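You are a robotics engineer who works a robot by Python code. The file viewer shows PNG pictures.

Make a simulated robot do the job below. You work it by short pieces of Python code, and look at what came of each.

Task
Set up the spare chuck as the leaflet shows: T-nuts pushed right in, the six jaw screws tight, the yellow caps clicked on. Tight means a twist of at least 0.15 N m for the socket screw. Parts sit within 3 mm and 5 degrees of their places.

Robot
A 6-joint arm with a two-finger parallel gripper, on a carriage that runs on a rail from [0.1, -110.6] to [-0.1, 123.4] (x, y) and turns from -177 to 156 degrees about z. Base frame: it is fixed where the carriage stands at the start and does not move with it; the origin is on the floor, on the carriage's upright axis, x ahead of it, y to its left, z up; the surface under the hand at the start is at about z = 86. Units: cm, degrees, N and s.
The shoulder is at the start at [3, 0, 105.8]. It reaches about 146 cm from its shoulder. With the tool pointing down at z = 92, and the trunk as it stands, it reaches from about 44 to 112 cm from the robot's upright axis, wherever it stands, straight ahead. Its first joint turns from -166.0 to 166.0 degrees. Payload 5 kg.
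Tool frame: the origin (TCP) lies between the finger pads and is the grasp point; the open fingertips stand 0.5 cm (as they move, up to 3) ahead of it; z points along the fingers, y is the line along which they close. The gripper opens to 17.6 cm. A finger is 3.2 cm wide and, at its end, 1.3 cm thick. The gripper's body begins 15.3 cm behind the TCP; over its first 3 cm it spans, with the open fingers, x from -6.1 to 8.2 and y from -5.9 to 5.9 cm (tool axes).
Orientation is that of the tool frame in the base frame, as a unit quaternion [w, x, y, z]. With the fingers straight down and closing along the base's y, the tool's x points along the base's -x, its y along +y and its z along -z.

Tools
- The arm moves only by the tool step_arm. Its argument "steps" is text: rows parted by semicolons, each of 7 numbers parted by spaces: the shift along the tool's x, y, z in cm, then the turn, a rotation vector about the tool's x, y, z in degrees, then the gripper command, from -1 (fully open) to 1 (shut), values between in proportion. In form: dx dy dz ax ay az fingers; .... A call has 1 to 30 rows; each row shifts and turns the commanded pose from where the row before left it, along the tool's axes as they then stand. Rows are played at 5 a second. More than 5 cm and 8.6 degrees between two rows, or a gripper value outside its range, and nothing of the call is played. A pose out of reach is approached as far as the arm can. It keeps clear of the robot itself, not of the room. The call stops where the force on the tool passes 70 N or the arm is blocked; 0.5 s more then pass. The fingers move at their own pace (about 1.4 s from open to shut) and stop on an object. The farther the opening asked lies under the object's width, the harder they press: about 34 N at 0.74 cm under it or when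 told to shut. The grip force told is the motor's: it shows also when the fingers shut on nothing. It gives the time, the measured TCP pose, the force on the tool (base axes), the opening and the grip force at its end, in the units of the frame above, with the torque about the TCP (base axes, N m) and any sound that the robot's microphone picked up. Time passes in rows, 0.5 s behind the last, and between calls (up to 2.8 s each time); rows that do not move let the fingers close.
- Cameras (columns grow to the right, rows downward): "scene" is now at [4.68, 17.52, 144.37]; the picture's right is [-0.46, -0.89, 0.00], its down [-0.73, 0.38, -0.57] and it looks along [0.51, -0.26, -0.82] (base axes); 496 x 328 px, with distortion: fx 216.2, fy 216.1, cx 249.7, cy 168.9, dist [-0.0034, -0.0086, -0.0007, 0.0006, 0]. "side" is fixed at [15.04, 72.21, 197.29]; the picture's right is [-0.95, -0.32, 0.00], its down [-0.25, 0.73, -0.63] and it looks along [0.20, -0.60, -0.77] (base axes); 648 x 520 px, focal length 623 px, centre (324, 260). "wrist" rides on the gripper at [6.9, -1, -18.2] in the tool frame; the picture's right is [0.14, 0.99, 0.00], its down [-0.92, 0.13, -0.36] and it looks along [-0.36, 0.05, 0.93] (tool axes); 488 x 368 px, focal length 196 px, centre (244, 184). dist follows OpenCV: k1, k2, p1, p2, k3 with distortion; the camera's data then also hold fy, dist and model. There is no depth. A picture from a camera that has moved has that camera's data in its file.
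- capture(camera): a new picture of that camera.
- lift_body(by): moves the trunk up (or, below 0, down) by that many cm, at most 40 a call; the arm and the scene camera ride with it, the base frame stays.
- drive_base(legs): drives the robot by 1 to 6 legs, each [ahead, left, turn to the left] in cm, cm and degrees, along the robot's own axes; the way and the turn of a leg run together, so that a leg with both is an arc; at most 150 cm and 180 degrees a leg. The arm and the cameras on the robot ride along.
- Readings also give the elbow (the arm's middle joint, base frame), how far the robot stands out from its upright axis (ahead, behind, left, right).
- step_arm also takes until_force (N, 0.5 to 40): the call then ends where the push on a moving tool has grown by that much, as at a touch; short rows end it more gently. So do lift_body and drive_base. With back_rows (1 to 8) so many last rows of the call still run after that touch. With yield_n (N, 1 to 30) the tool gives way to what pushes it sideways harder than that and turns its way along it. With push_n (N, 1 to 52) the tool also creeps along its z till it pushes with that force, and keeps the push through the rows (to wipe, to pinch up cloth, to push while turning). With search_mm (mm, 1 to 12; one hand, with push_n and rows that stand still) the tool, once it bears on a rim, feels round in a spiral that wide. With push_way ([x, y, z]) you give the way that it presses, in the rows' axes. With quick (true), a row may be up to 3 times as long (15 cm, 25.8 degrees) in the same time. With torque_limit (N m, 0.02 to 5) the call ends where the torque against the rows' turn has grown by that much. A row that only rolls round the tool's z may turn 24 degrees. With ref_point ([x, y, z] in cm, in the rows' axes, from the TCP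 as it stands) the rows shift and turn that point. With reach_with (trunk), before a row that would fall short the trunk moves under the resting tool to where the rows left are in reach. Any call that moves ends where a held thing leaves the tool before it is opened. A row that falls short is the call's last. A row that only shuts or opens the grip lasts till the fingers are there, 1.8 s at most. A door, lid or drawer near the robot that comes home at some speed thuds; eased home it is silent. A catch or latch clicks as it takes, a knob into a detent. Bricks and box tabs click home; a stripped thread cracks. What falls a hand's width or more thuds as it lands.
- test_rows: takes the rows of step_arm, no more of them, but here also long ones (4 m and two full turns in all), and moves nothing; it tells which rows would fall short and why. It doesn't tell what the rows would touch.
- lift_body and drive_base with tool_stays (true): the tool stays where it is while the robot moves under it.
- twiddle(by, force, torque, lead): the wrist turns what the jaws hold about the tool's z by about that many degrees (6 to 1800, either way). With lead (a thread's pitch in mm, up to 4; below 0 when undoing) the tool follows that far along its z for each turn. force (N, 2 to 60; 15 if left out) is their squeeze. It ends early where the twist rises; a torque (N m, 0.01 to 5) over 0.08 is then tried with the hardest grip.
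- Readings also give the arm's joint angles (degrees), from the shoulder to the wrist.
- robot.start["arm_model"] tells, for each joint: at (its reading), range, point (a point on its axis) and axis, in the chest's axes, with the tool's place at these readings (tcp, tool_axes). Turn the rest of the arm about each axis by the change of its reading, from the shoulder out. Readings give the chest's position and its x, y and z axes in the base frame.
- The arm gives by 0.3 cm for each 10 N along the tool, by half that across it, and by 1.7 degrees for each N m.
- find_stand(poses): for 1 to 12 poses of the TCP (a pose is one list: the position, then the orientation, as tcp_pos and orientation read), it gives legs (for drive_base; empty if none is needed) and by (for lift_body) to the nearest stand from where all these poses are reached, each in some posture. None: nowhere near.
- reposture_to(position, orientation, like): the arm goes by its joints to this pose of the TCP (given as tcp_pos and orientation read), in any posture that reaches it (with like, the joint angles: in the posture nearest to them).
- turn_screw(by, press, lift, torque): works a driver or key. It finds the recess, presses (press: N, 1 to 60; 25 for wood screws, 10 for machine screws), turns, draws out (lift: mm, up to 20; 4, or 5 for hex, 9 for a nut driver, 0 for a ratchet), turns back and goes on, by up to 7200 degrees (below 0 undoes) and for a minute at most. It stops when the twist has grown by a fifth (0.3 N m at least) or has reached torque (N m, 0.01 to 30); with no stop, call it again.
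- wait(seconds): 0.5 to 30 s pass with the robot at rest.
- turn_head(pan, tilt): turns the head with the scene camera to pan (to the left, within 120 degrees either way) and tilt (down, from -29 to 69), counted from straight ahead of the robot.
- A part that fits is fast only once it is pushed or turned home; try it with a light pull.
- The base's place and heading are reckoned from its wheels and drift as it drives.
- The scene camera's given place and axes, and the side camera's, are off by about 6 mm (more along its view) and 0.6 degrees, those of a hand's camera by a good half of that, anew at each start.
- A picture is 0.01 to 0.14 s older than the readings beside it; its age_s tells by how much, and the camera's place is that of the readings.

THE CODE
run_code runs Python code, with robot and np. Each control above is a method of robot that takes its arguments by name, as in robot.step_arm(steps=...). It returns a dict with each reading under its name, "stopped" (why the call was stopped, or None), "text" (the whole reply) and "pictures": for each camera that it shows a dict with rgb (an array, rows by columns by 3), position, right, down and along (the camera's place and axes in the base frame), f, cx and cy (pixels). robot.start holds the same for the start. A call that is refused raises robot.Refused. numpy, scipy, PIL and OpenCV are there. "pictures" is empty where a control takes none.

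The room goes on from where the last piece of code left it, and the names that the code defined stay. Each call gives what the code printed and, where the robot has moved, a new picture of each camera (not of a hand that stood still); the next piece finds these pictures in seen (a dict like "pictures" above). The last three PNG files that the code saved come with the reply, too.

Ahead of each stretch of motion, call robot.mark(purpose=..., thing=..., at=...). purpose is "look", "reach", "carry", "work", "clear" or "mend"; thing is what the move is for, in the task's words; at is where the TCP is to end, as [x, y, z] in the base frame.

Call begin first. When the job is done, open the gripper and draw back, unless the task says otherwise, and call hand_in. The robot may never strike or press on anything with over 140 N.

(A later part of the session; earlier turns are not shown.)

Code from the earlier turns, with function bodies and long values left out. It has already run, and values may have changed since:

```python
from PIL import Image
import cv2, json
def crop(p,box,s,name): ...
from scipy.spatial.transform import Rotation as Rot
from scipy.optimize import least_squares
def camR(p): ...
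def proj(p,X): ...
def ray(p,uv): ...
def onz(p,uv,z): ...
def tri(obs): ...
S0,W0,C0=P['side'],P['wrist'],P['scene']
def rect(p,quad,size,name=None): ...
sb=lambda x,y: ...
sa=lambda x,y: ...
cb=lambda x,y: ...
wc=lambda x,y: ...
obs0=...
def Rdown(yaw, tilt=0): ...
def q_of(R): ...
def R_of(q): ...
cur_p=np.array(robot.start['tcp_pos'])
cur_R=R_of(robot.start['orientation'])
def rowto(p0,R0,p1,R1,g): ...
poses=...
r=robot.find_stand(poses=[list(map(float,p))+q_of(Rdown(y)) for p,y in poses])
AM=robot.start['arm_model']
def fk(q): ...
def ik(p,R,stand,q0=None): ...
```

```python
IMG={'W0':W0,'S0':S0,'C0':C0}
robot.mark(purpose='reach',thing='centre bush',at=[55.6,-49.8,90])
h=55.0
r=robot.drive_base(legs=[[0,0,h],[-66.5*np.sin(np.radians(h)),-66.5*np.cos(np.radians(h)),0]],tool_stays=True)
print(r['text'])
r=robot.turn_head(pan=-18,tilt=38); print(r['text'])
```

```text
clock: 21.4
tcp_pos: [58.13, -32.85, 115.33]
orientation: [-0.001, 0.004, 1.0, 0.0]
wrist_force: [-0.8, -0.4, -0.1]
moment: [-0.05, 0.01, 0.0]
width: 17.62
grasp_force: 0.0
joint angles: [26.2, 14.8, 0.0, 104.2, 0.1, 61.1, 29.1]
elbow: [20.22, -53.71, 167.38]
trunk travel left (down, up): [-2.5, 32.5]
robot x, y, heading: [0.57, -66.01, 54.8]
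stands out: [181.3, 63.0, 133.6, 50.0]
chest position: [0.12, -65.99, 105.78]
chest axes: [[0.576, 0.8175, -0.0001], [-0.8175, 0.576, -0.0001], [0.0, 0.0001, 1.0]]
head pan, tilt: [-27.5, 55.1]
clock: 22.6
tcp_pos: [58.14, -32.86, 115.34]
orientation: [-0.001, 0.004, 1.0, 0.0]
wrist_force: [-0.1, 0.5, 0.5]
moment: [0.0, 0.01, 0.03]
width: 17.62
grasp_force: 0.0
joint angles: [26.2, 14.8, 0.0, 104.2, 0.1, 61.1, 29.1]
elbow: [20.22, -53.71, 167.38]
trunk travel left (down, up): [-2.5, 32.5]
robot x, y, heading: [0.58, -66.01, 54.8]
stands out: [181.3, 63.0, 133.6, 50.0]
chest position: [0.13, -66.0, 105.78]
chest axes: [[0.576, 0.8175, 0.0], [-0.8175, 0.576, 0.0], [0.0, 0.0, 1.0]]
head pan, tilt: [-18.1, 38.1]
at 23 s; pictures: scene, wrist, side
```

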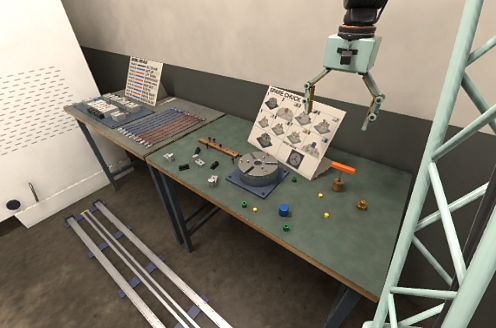

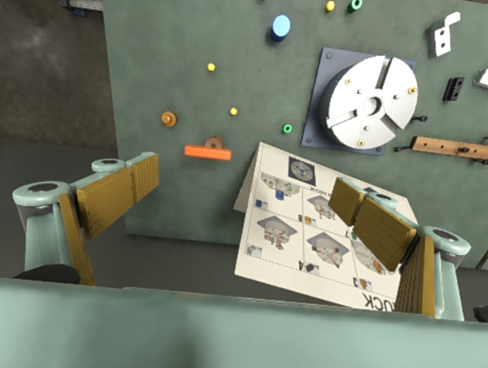

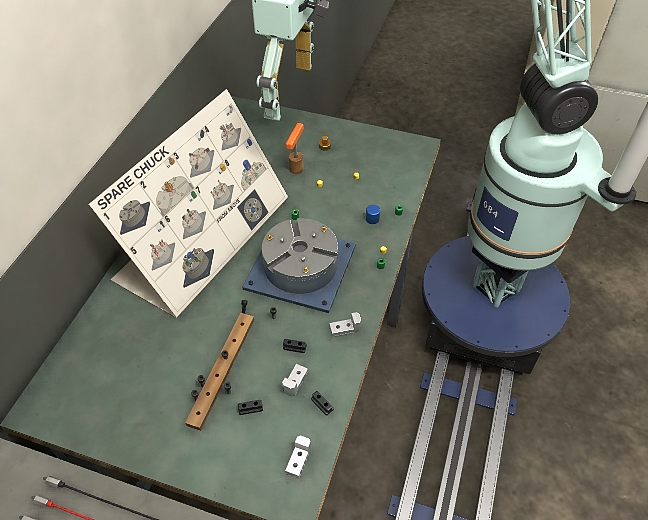

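```python
from scipy.spatial.transform import Slerp
IMG['W1']=seen['wrist']; IMG['S1']=seen['side']; IMG['C1']=seen['scene']
# nominal camera-in-tool from the start
R_t0=R_of(robot.start['orientation'])
st={'p':np.array(r['tcp_pos']),'R':R_of(r['orientation']),'w':17.6,'last':r}
def g_of(w): return float(np.clip(1-2*w/17.6,-1,1))
def yaw_of(R):
    xa=R.apply([-1,0,0]); return np.degrees(np.arctan2(xa[1],xa[0]))
def upd(r):
    st['last']=r; st['p']=np.array(r['tcp_pos'],float); st['R']=R_of(r['orientation'])
def brief(r):
    R=R_of(r['orientation'])
    print('t',r['clock'],'p',r['tcp_pos'],'yaw %.2f'%yaw_of(R),'z',np.round(R.apply([0,0,1]),3).tolist(),'F',r['wrist_force'],'M',r['moment'],'w',r['width'],'gf',r['grasp_force'],'stop',r['stopped'])
    known=('clock','tcp_pos','orientation','wrist_force','moment','width','grasp_force','joint angles','elbow','trunk travel','robot x','stands out','chest','head pan')
    for l in r['text'].split('\n'):
        if not l.startswith(known): print('   |',l)
def plan(wps,v=3.5,wv=8.0,blend=2.0,ease=True):
    # wps: list of (pos,R,width); returns dense list of poses
    ps=[st['p']]+[np.array(w[0],float) for w in wps]
    Rs=[st['R']]; ws=[st['w']]
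    for w in wps:
        Rs.append(w[1] if w[1] is not None else Rs[-1]); ws.append(w[2] if w[2] is not None else ws[-1])
    dur=[max(np.linalg.norm(ps[i+1]-ps[i])/(wps[i][3] if len(wps[i])>3 else v),np.degrees((Rs[i].inv()*Rs[i+1]).magnitude())/wv,1e-3) for i in range(len(wps))]
    T=np.r_[0,np.cumsum(dur)]; n=max(1,int(np.ceil(T[-1])))
    if ease and n>=3:
        wt=np.r_[.5,np.ones(n-1),.5]
        if n>=6: wt=np.r_[.33,.67,np.ones(n-2),.67,.33]
    else: wt=np.ones(n)
    ts=np.cumsum(wt)/wt.sum()*T[-1]; ts[-1]=T[-1]
    sl=Slerp(T,Rot.concatenate(Rs)); ps=np.array(ps)
    return [(np.array([np.interp(t,T,ps[:,k]) for k in range(3)]),sl(min(t,T[-1])),float(np.interp(t,T,ws))) for t in ts]
def rows_of(path,p=None,R=None):
    p=st['p'] if p is None else p; R=st['R'] if R is None else R; rows=[]
    for p1,R1,w in path:
        rows.append(rowto(p,R,p1,R1,g_of(w))); p,R=p1,R1
    return rows
def run(path,hold=0,quiet=False,**kw):
    path=list(path)+[path[-1]]*hold
    rows=rows_of(path)
    for i in range(0,len(rows),30):
        r=robot.step_arm(steps='; '.join(rows[i:i+30]),**kw)
        if r['stopped']: break
    st['w']=path[-1][2]; upd(r)
    if not quiet:
        brief(r); print('   err',np.round(st['p']-path[-1][0],2),np.round((st['R']*path[-1][1].inv()).as_rotvec(degrees=True),2))
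    return r
def go(wps,hold=0,v=3.5,wv=8.0,**kw): return run(plan(wps,v,wv),hold=hold,**kw)
def snap(name,cam='wrist',n=4):
    ps=[robot.capture(camera=cam) for i in range(n)]
    p=dict(ps[-1]['pictures'][cam]); p['rgb']=np.round(np.mean([q['pictures'][cam]['rgb'].astype(float) for q in ps],0)).astype(np.uint8)
    p['tcp']=st['p'].copy(); p['Rt']=st['R']; p['w']=st['last']['width']
    IMG[name]=p; return p
r=robot.capture(camera='wrist'); print(r.keys()); print(r['text'])
snap('W1'); snap('S1','side'); snap('C1','scene')
robot.mark(purpose='reach',thing='centre bush',at=[55.6,-49.8,90])
r=go([((55.8,-49.8,103),Rdown(60),5.5)])
snap('W2'); snap('S2','side'); snap('C2','scene')
crop(IMG['W2'],(0,0,488,368),3,'a.png')
```

```text
dict_keys(['stopped', 'text', 'taken', 'pictures'])
taken
t 25.3 p [56.0, -49.77, 103.07] yaw 60.00 z [0.0, 0.0, -1.0] F [-0.3, 1.7, -0.3] M [0.04, 0.01, 0.0] w 5.47 gf 0.1 stop None
   | joints allow a turn about the tool's z of: [210.0, -120.0]
   err [0.2  0.03 0.07] [-0. -0.  0.]
at 25 s; pictures: scene, wrist, side, a.png
```

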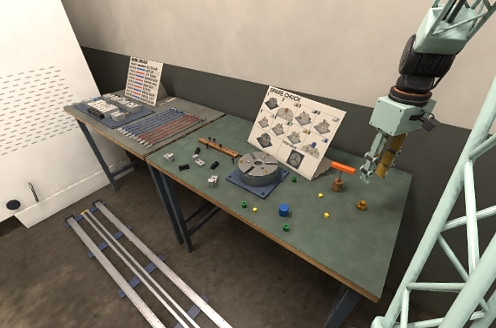

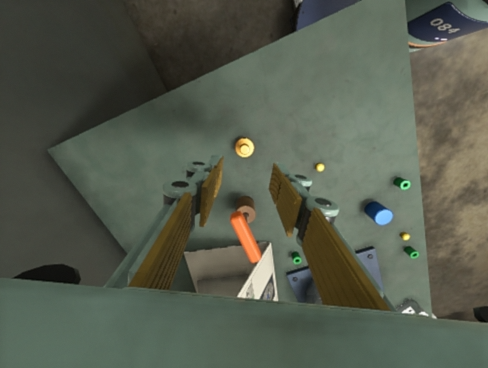

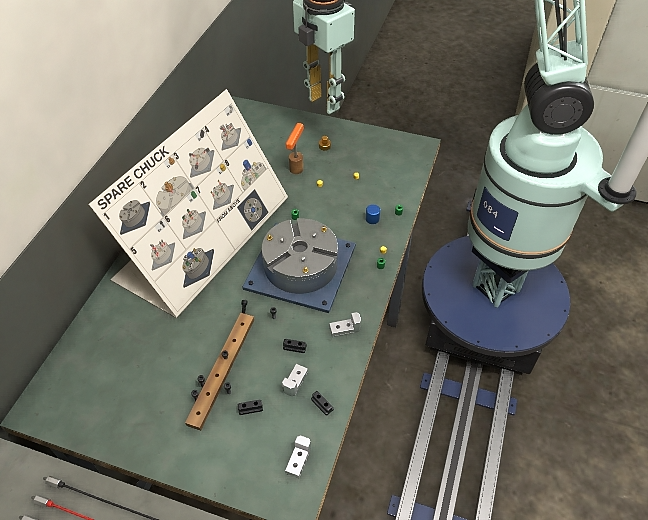

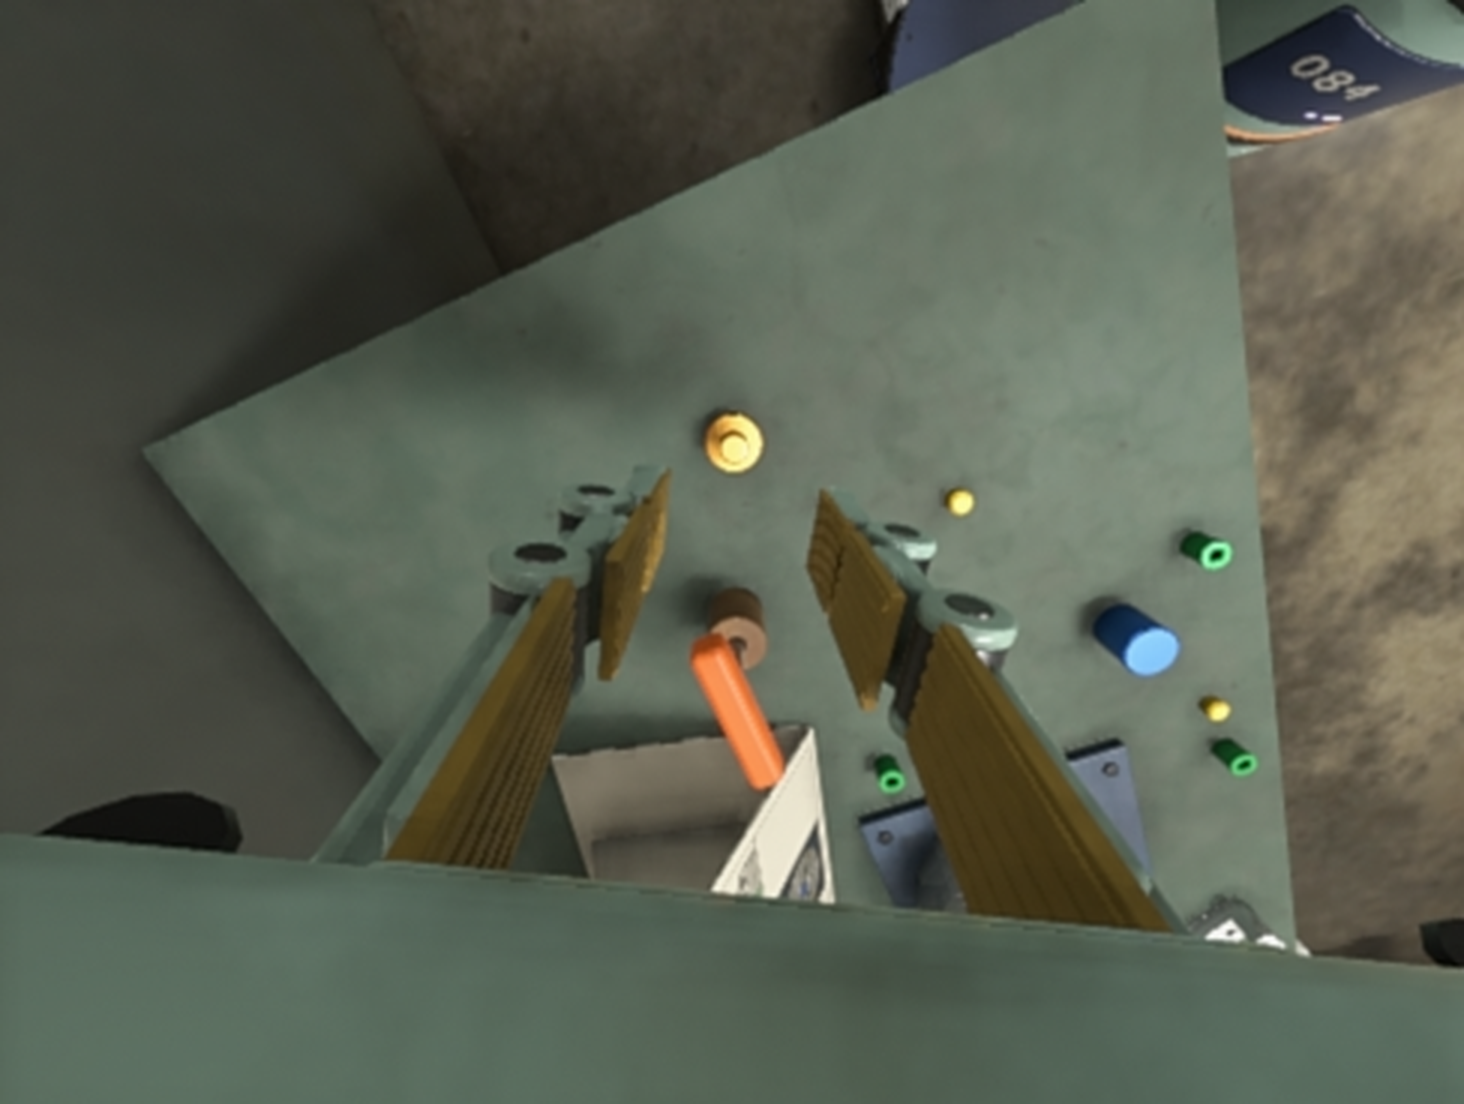

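```python
IMG['W0']['tcp']=np.array(robot.start['tcp_pos']);IMG['W0']['Rt']=R_t0
np.set_printoptions(precision=3,suppress=True,linewidth=160)
for k in ('W0','W1','W2'):
    p=IMG[k]; print(k,p['Rt'].inv().apply(p['position']-p['tcp']),(p['Rt'].inv().as_matrix()@camR(p).T).T.round(4).tolist(),p['f'])
def zoom(p,c,half=20,s=12,marks=None,lines=None):
    # returns a PIL tile about pixel c (edge convention)
    x0,y0=int(round(c[0]-half)),int(round(c[1]-half))
    im=Image.fromarray(p['rgb']).crop((x0,y0,x0+2*half,y0+2*half)).resize((2*half*s,2*half*s),Image.BICUBIC)
    a=np.array(im)
    if marks is not None:
        for m in marks:
            cv2.drawMarker(a,(int(round((m[0]-x0)*s)),int(round((m[1]-y0)*s))),(255,0,0),cv2.MARKER_CROSS,7,1)
    if lines is not None:
        for L in lines:
            pts=np.round(((np.array(L)-[x0,y0])*s-.5)*16).astype(np.int32)
            cv2.polylines(a,[pts],False,(255,0,255),1,cv2.LINE_AA,4)
    cv2.putText(a,'%d,%d x%d'%(x0,y0,s),(2,12),cv2.FONT_HERSHEY_SIMPLEX,.45,(255,255,0),1)
    return a
def sheet(tiles,cols,name):
    h=max(t.shape[0] for t in tiles); w=max(t.shape[1] for t in tiles); rows=(len(tiles)+cols-1)//cols
    a=np.zeros((rows*h,cols*w,3),np.uint8)
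    for i,t in enumerate(tiles): a[i//cols*h:i//cols*h+t.shape[0],i%cols*w:i%cols*w+t.shape[1]]=t
    Image.fromarray(a).save(name)
X0={k:tri(o)[0] for k,o in obs0.items()}
names=['bushtop','bluetop','g1','g3','y1','y2','y3','bolt3']
T=[]
for im in ('W1','W2','S1'):
    for n in names:
        c=proj(IMG[im],X0[n])[0]; T.append(zoom(IMG[im],c,16,6,[c]))
sheet(T,8,'a.png')
sheet([zoom(IMG['W1'],(372,104),56,12)],1,'b.png')
```

```text
W0 [  6.72  -0.87 -18.29] [[0.1374, 0.9905, -0.0012], [-0.9231, 0.1276, -0.3628], [-0.3592, 0.0509, 0.9319]] 196.5
W1 [  6.831  -0.755 -18.256] [[0.1372, 0.9905, 0.0016], [-0.923, 0.1284, -0.3627], [-0.3595, 0.0483, 0.9319]] 196.5
W2 [  6.875  -1.013 -18.08 ] [[0.1404, 0.9901, -0.0008], [-0.9224, 0.1305, -0.3634], [-0.3597, 0.0517, 0.9316]] 196.5
at 25 s; pictures: a.png, b.png
```

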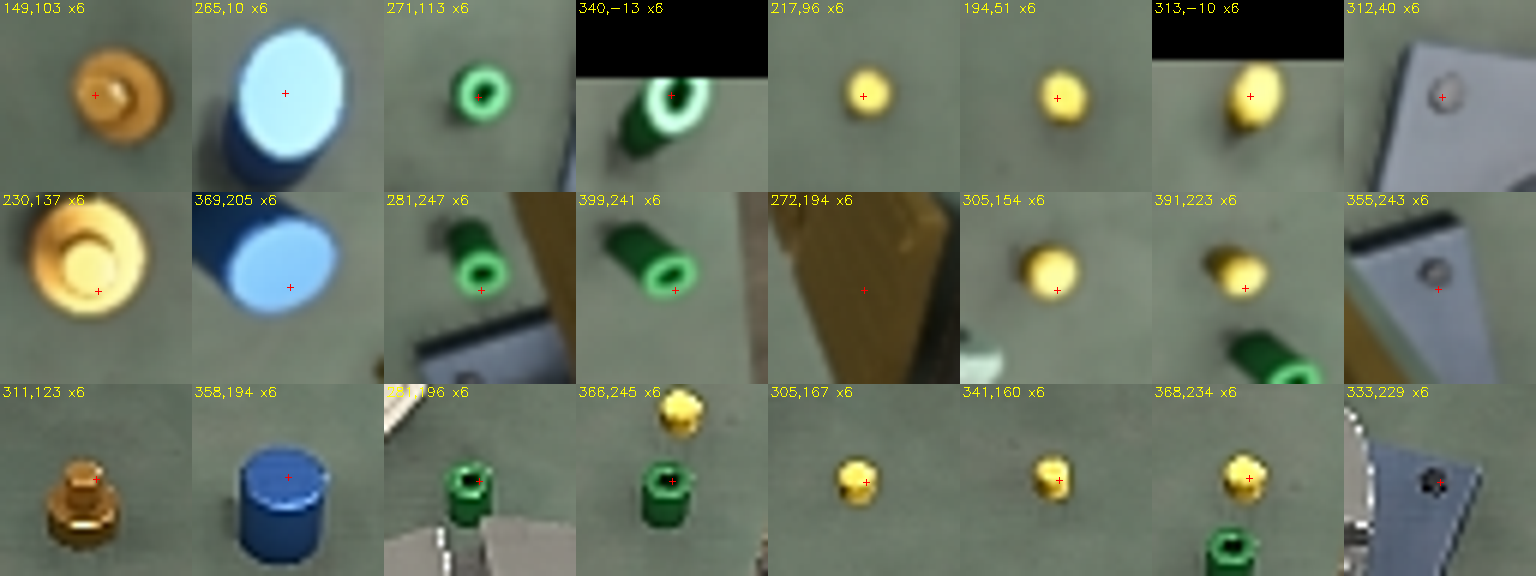

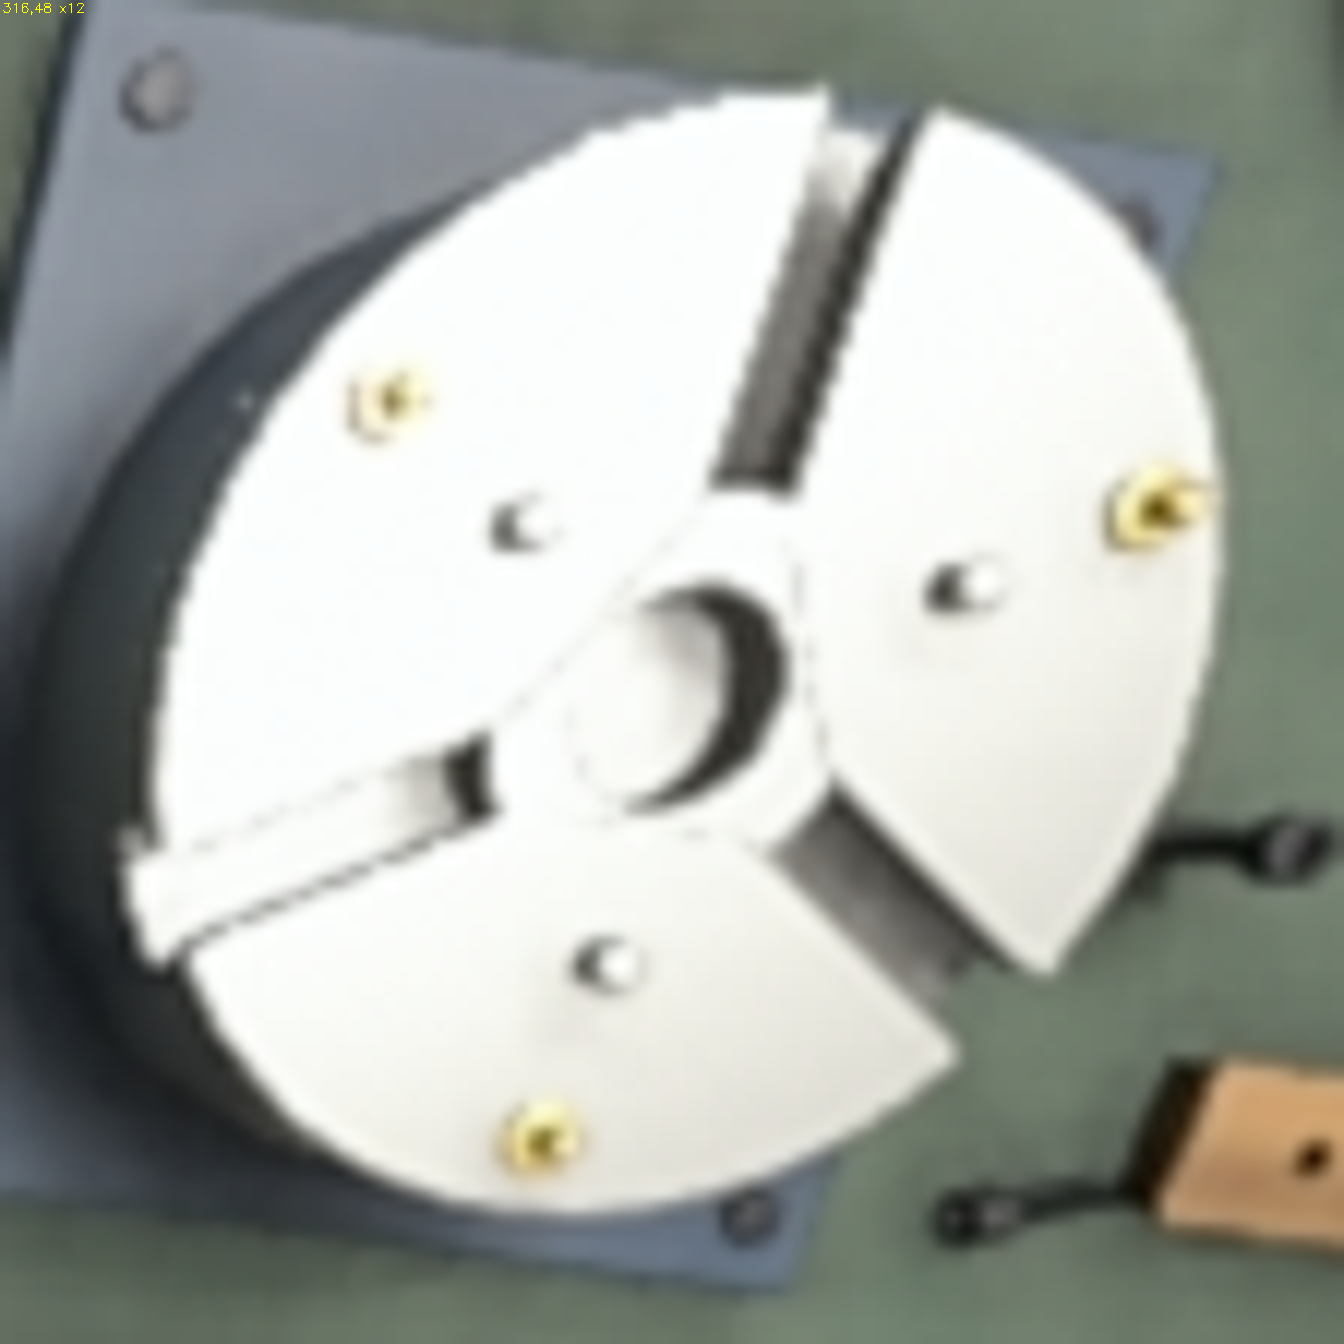

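```python
sheet([zoom(IMG['W2'],(248,180),50,14)],1,'a.png')
sheet([zoom(IMG['S2'],(325,85),70,7),zoom(IMG['C2'],(385,165),50,10)],2,'b.png')
sheet([zoom(IMG['W1'],(140,175),35,10),zoom(IMG['W1'],(350,200),35,10)],2,'c.png')
```

```text
at 25 s; pictures: a.png, b.png, c.png
```

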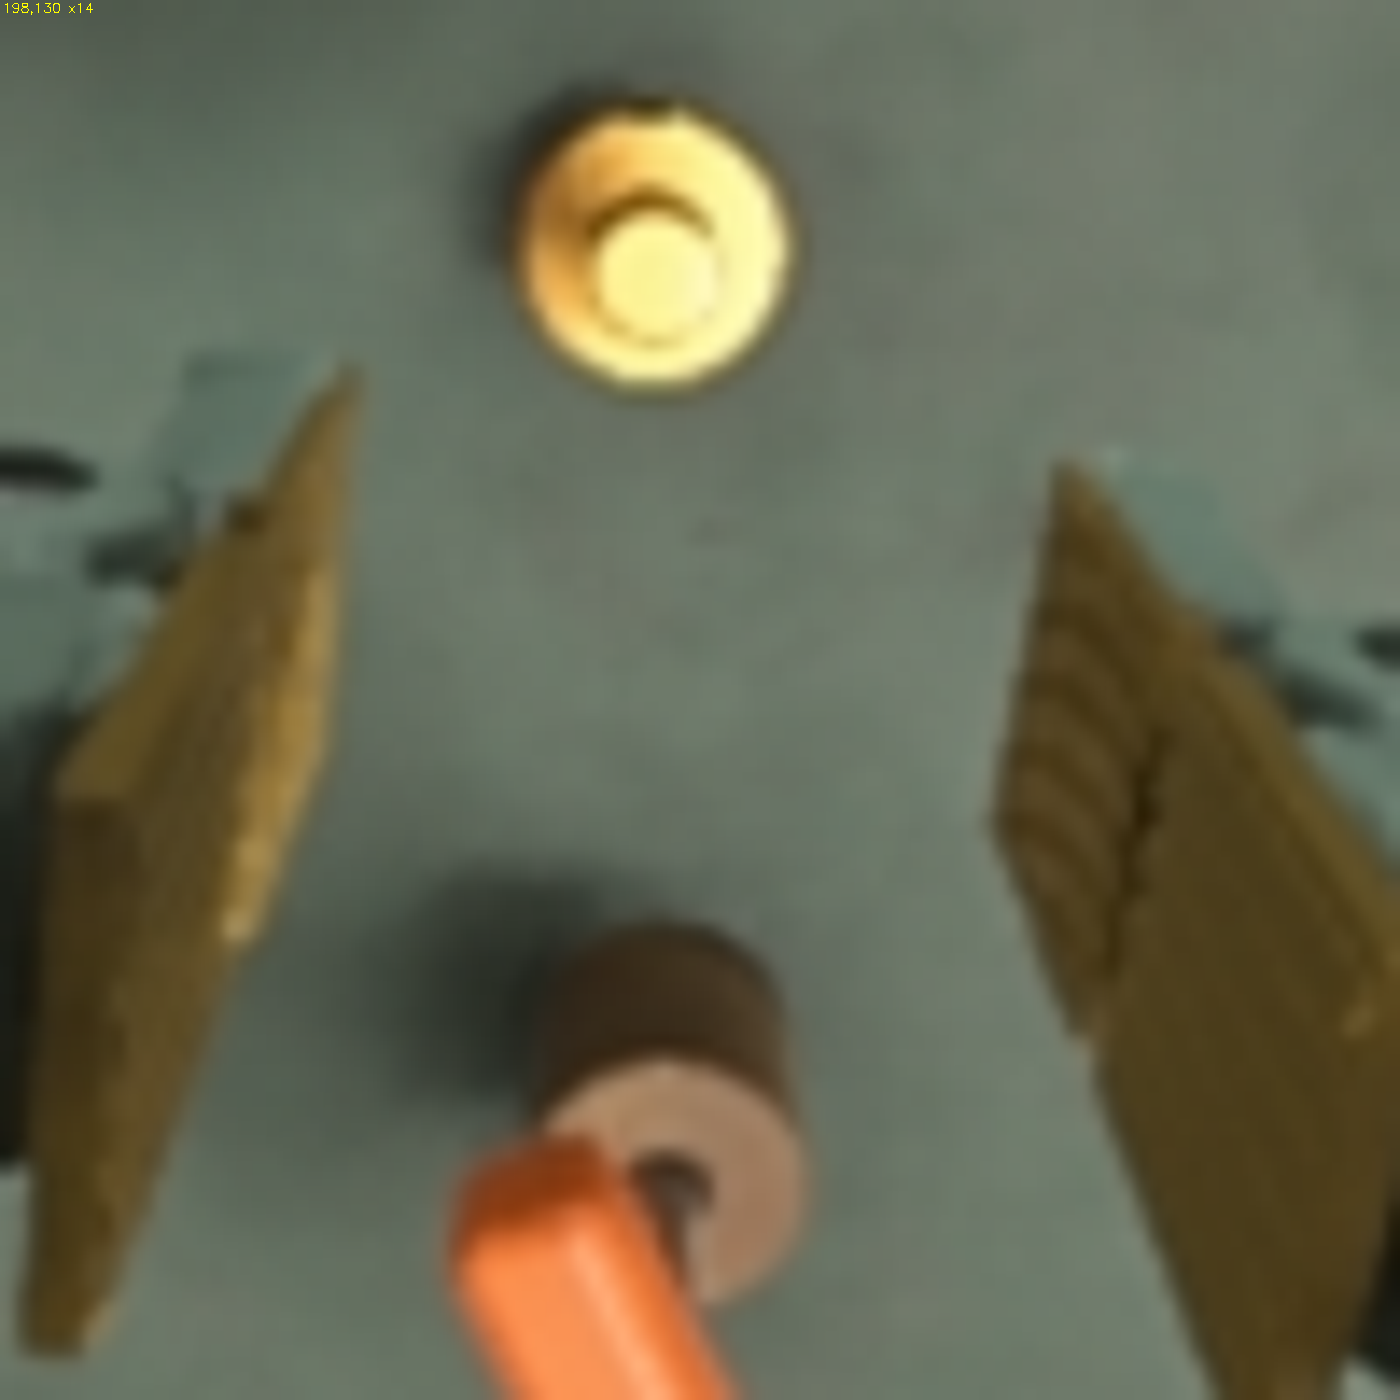

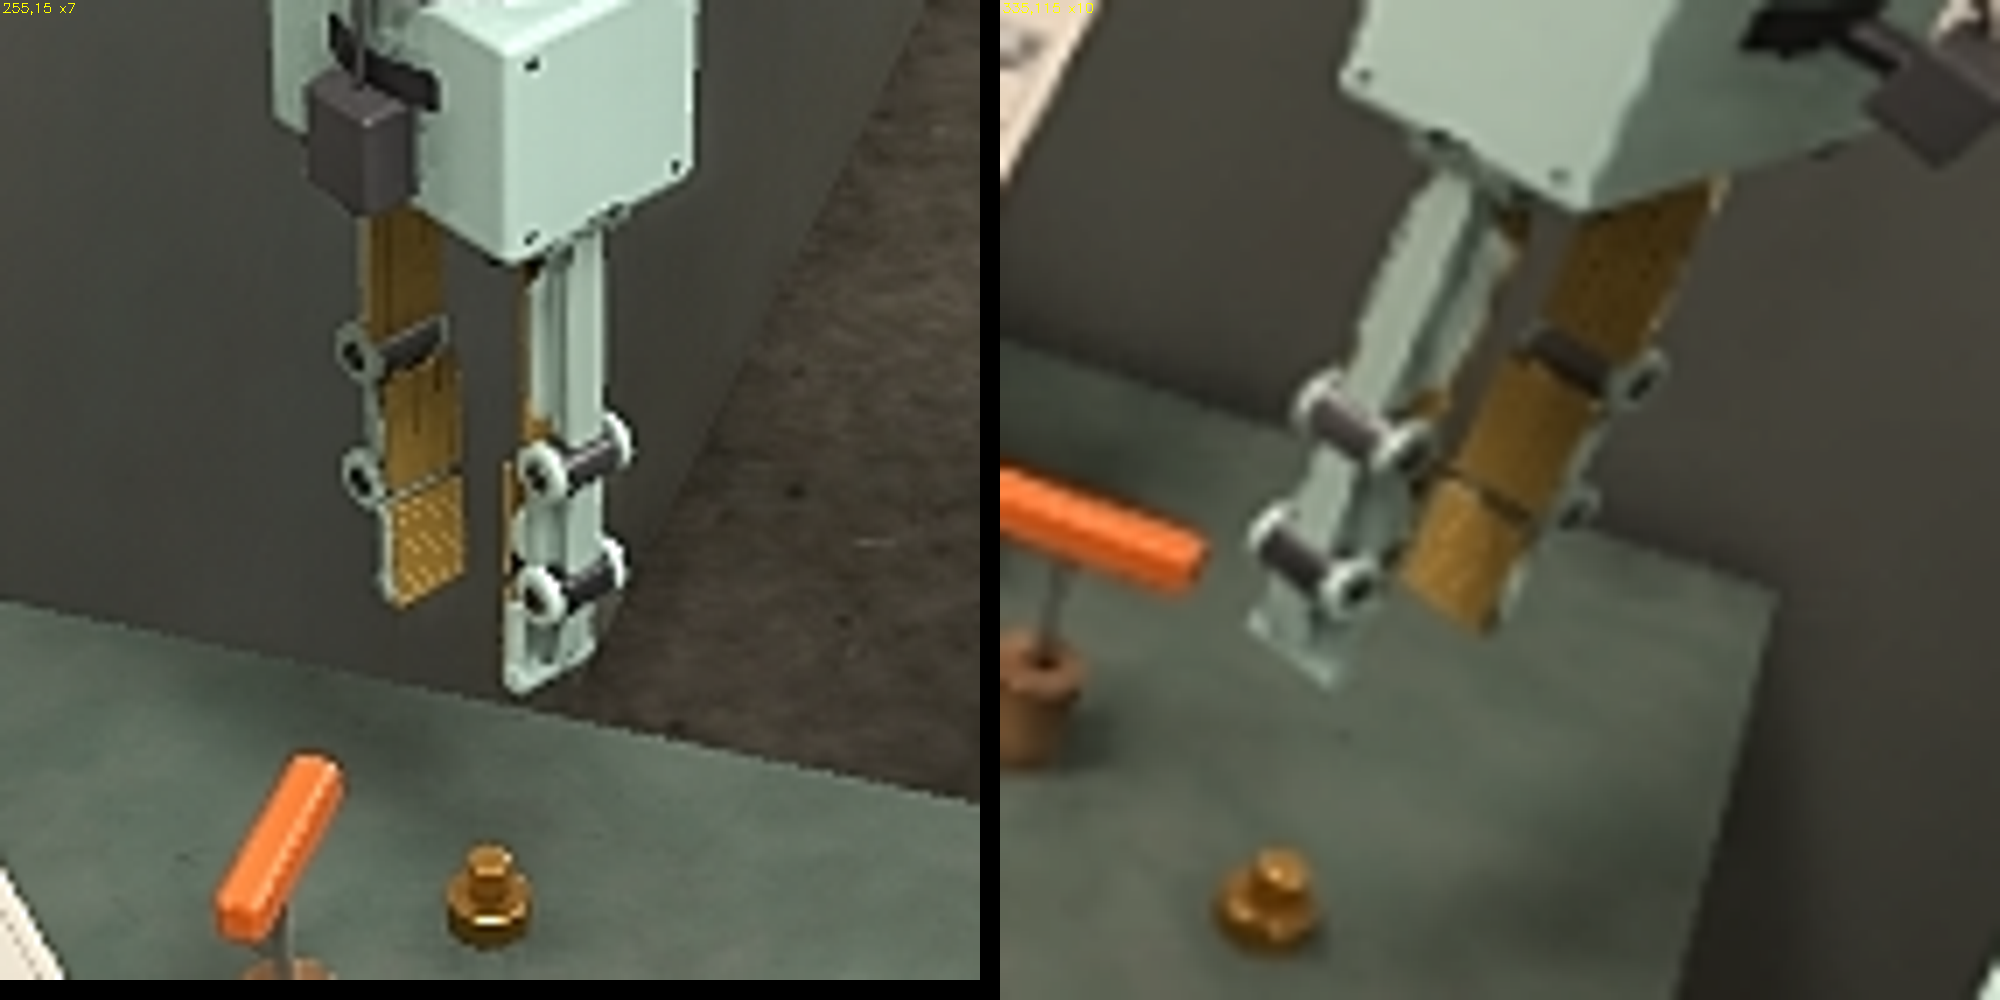

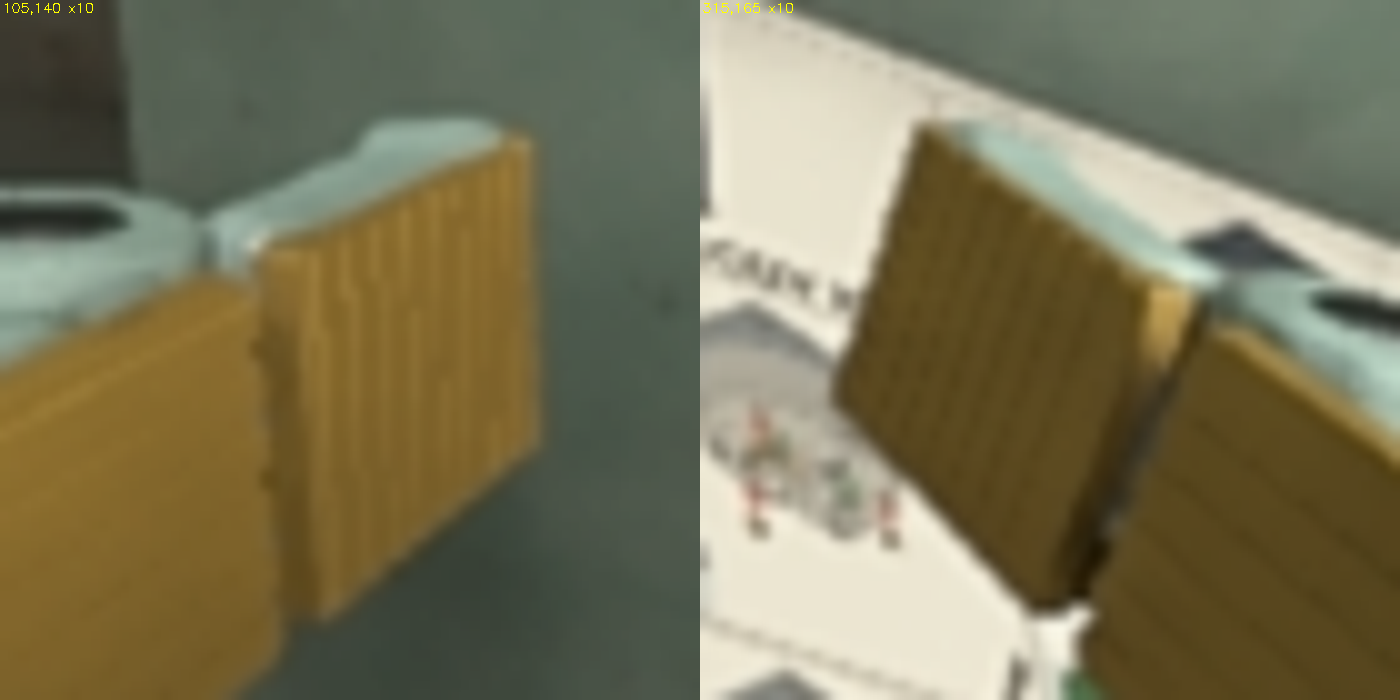

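```python
from scipy.ndimage import map_coordinates
def samp(img,pts):
    pts=np.asarray(pts); 
    return np.stack([map_coordinates(img[...,c],[pts[...,1]-.5,pts[...,0]-.5],order=1,mode='nearest') for c in range(3)],-1)
def edges(p,uv,nrm,rng=2.5,thr=8,pol=0):
    img=p.setdefault('f32',p['rgb'].astype(np.float32))
    s=np.arange(-rng-1.5,rng+1.51,.25)
    tg=np.stack([-nrm[:,1],nrm[:,0]],1)
    pr=sum(samp(img,uv[:,None,:]+s[None,:,None]*nrm[:,None,:]+k*tg[:,None,:]) for k in (-.5,0,.5))/3
    d=pr[:,4:]-pr[:,:-4]; sm=s[2:-2]
    g=np.linalg.norm(d,axis=2)/np.sqrt(3)
    if pol: g=g*(np.sign(d.sum(2))==pol)
    ok=np.abs(sm)<=rng
    i=np.argmax(g*ok*np.exp(-.5*(sm/(rng*1.2))**2),1); gm=g[np.arange(len(g)),i]
    wgt=np.clip(g-.5*gm[:,None],0,None)*(np.abs(sm[None]-sm[i][:,None])<=1.5)
    off=(wgt*sm).sum(1)/(wgt.sum(1)+1e-9)
    H,W=img.shape[:2]
    good=(gm>thr)&(np.abs(off)<rng-.05)&(uv[:,0]>3)&(uv[:,1]>3)&(uv[:,0]<W-3)&(uv[:,1]<H-3)
    return uv+off[:,None]*nrm,good
def circ(c,r,a): a=np.radians(a); return np.stack([c[0]+r*np.cos(a),c[1]+r*np.sin(a),c[2]+0*a],1)
def fitcirc(p,uv0,z,r,angs=None,rng=2.0,fixr=False,pol=0,thr=8):
    a=np.arange(0,360,10.) if angs is None else np.array(angs,float)
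    c=onz(p,uv0,z); x=np.array([c[0],c[1],r])
    for it in range(4):
        uv=proj(p,circ([x[0],x[1],z],x[2],a)); t=proj(p,circ([x[0],x[1],z],x[2],a+1))-uv
        n=np.stack([t[:,1],-t[:,0]],1); n/=np.linalg.norm(n,axis=1)[:,None]
        n*=np.sign(((uv-proj(p,[x[0],x[1],z]))*n).sum(1))[:,None]
        m,g=edges(p,uv,n,rng if it<2 else min(rng,1.3),thr,pol)
        f=lambda y:np.r_[((proj(p,circ([y[0],y[1],z],y[2],a))-m)*n).sum(1)[g],(y[2]-r)*(100 if fixr else 1)]
        s=least_squares(f,x,loss='soft_l1',f_scale=.2); x=s.x
    return dict(uv=proj(p,[x[0],x[1],z])[0],c=np.array([x[0],x[1],z]),r=x[2],rms=float(np.sqrt(np.mean(s.fun**2))),n=int(g.sum()),line=proj(p,circ([x[0],x[1],z],x[2],np.arange(0,361,10.))))
T=[];OBS={}
def tl(x0,y0,x,y,s=6): return (x0+x/s,y0+y/s)
cand=[('W1','bluetop',tl(265,10,290-192,94),90.3,1.6,0),('W2','bluetop',tl(369,205,282-192,266-192),90.3,1.6,0),('S1','bluetop',tl(358,194,283-192,477-384),90.3,1.6,0),
('W1','g1',tl(271,113,483-384,94),88.6,.85,-1),('W2','g1',tl(281,247,482-384,273-192),88.6,.85,-1),('S1','g1',tl(281,196,470-384,481-384),88.6,.4,1),
('W2','g3',tl(399,241,670-576,275-192),88.6,.85,-1),('S1','g3',tl(366,245,668-576,481-384),88.6,.4,1),
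('W2','g2',(1214/3,553/3),88.6,.85,-1),('S1','g2',(399.3,207.5),88.6,.4,1),
('W2','bushsh',tl(198,130,655,252,14),87.8,1.55,-1),('W1','bushsh',tl(149,103,120,96),87.8,1.5,0),
('W2','stand',tl(198,130,668,1185,14),91.5,1.5,-1),
('W2','y2',tl(305,154,1051-960,272-192),87.6,.65,-1),('W1','y2',tl(194,51,1064-960,97),87.6,.65,-1),('W1','y1',tl(217,96,868-768,92),87.6,.65,-1),
]
for im,n,uv,z,r_,pol in cand:
    f=fitcirc(IMG[im],uv,z,r_,pol=pol,rng=1.5); print(im,n,f['uv'],f['c'],round(f['r'],2),round(f['rms'],2),f['n'])
    OBS[(im,n)]=f['uv']; T.append(zoom(IMG[im],f['uv'],16,8,[f['uv']],[f['line']]))
sheet(T,6,'a.png')
sheet([zoom(IMG['S1'],(300,255),60,11)],1,'b.png')
```

```text
W1 bluetop [281.55   25.922] [ 36.802 -28.689  90.3  ] 1.55 0.1 36
W2 bluetop [383.894 217.446] [ 36.897 -29.6    90.3  ] 1.54 0.2 36
S1 bluetop [373.272 209.81 ] [ 36.996 -28.889  90.3  ] 1.69 0.15 36
W1 g1 [287.684 128.626] [ 54.329 -23.477  88.6  ] 0.88 0.07 36
W2 g1 [297.407 260.839] [ 54.226 -24.196  88.6  ] 0.9 0.24 36
S1 g1 [295.519 212.112] [ 54.837 -23.751  88.6  ] 0.37 0.11 36
W2 g3 [414.761 255.156] [ 31.247 -16.536  88.6  ] 0.88 0.19 36
S1 g3 [381.517 261.209] [ 31.21 -15.7   88.6 ] 0.37 0.11 36
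W2 g2 [405.464 185.188] [ 31.533 -33.47   88.6  ] 0.85 0.2 36
S1 g2 [399.577 207.762] [ 31.507 -33.2    88.6  ] 0.39 0.11 36
W2 bushsh [244.671 147.965] [ 55.713 -50.21   87.8  ] 1.58 0.13 36
W1 bushsh [168.882 119.069] [ 55.779 -49.84   87.8  ] 1.53 0.22 36
W2 stand [245.546 214.956] [ 59.632 -40.073  91.5  ] 1.72 0.27 26
W2 y2 [320.618 167.668] [ 44.522 -41.883  87.6  ] 0.65 0.16 36
W1 y2 [211.332  67.043] [ 44.486 -41.239  87.6  ] 0.65 0.14 36
W1 y1 [233.85  111.364] [ 52.327 -35.741  87.6  ] 0.66 0.1 36
at 25 s; pictures: a.png, b.png
```

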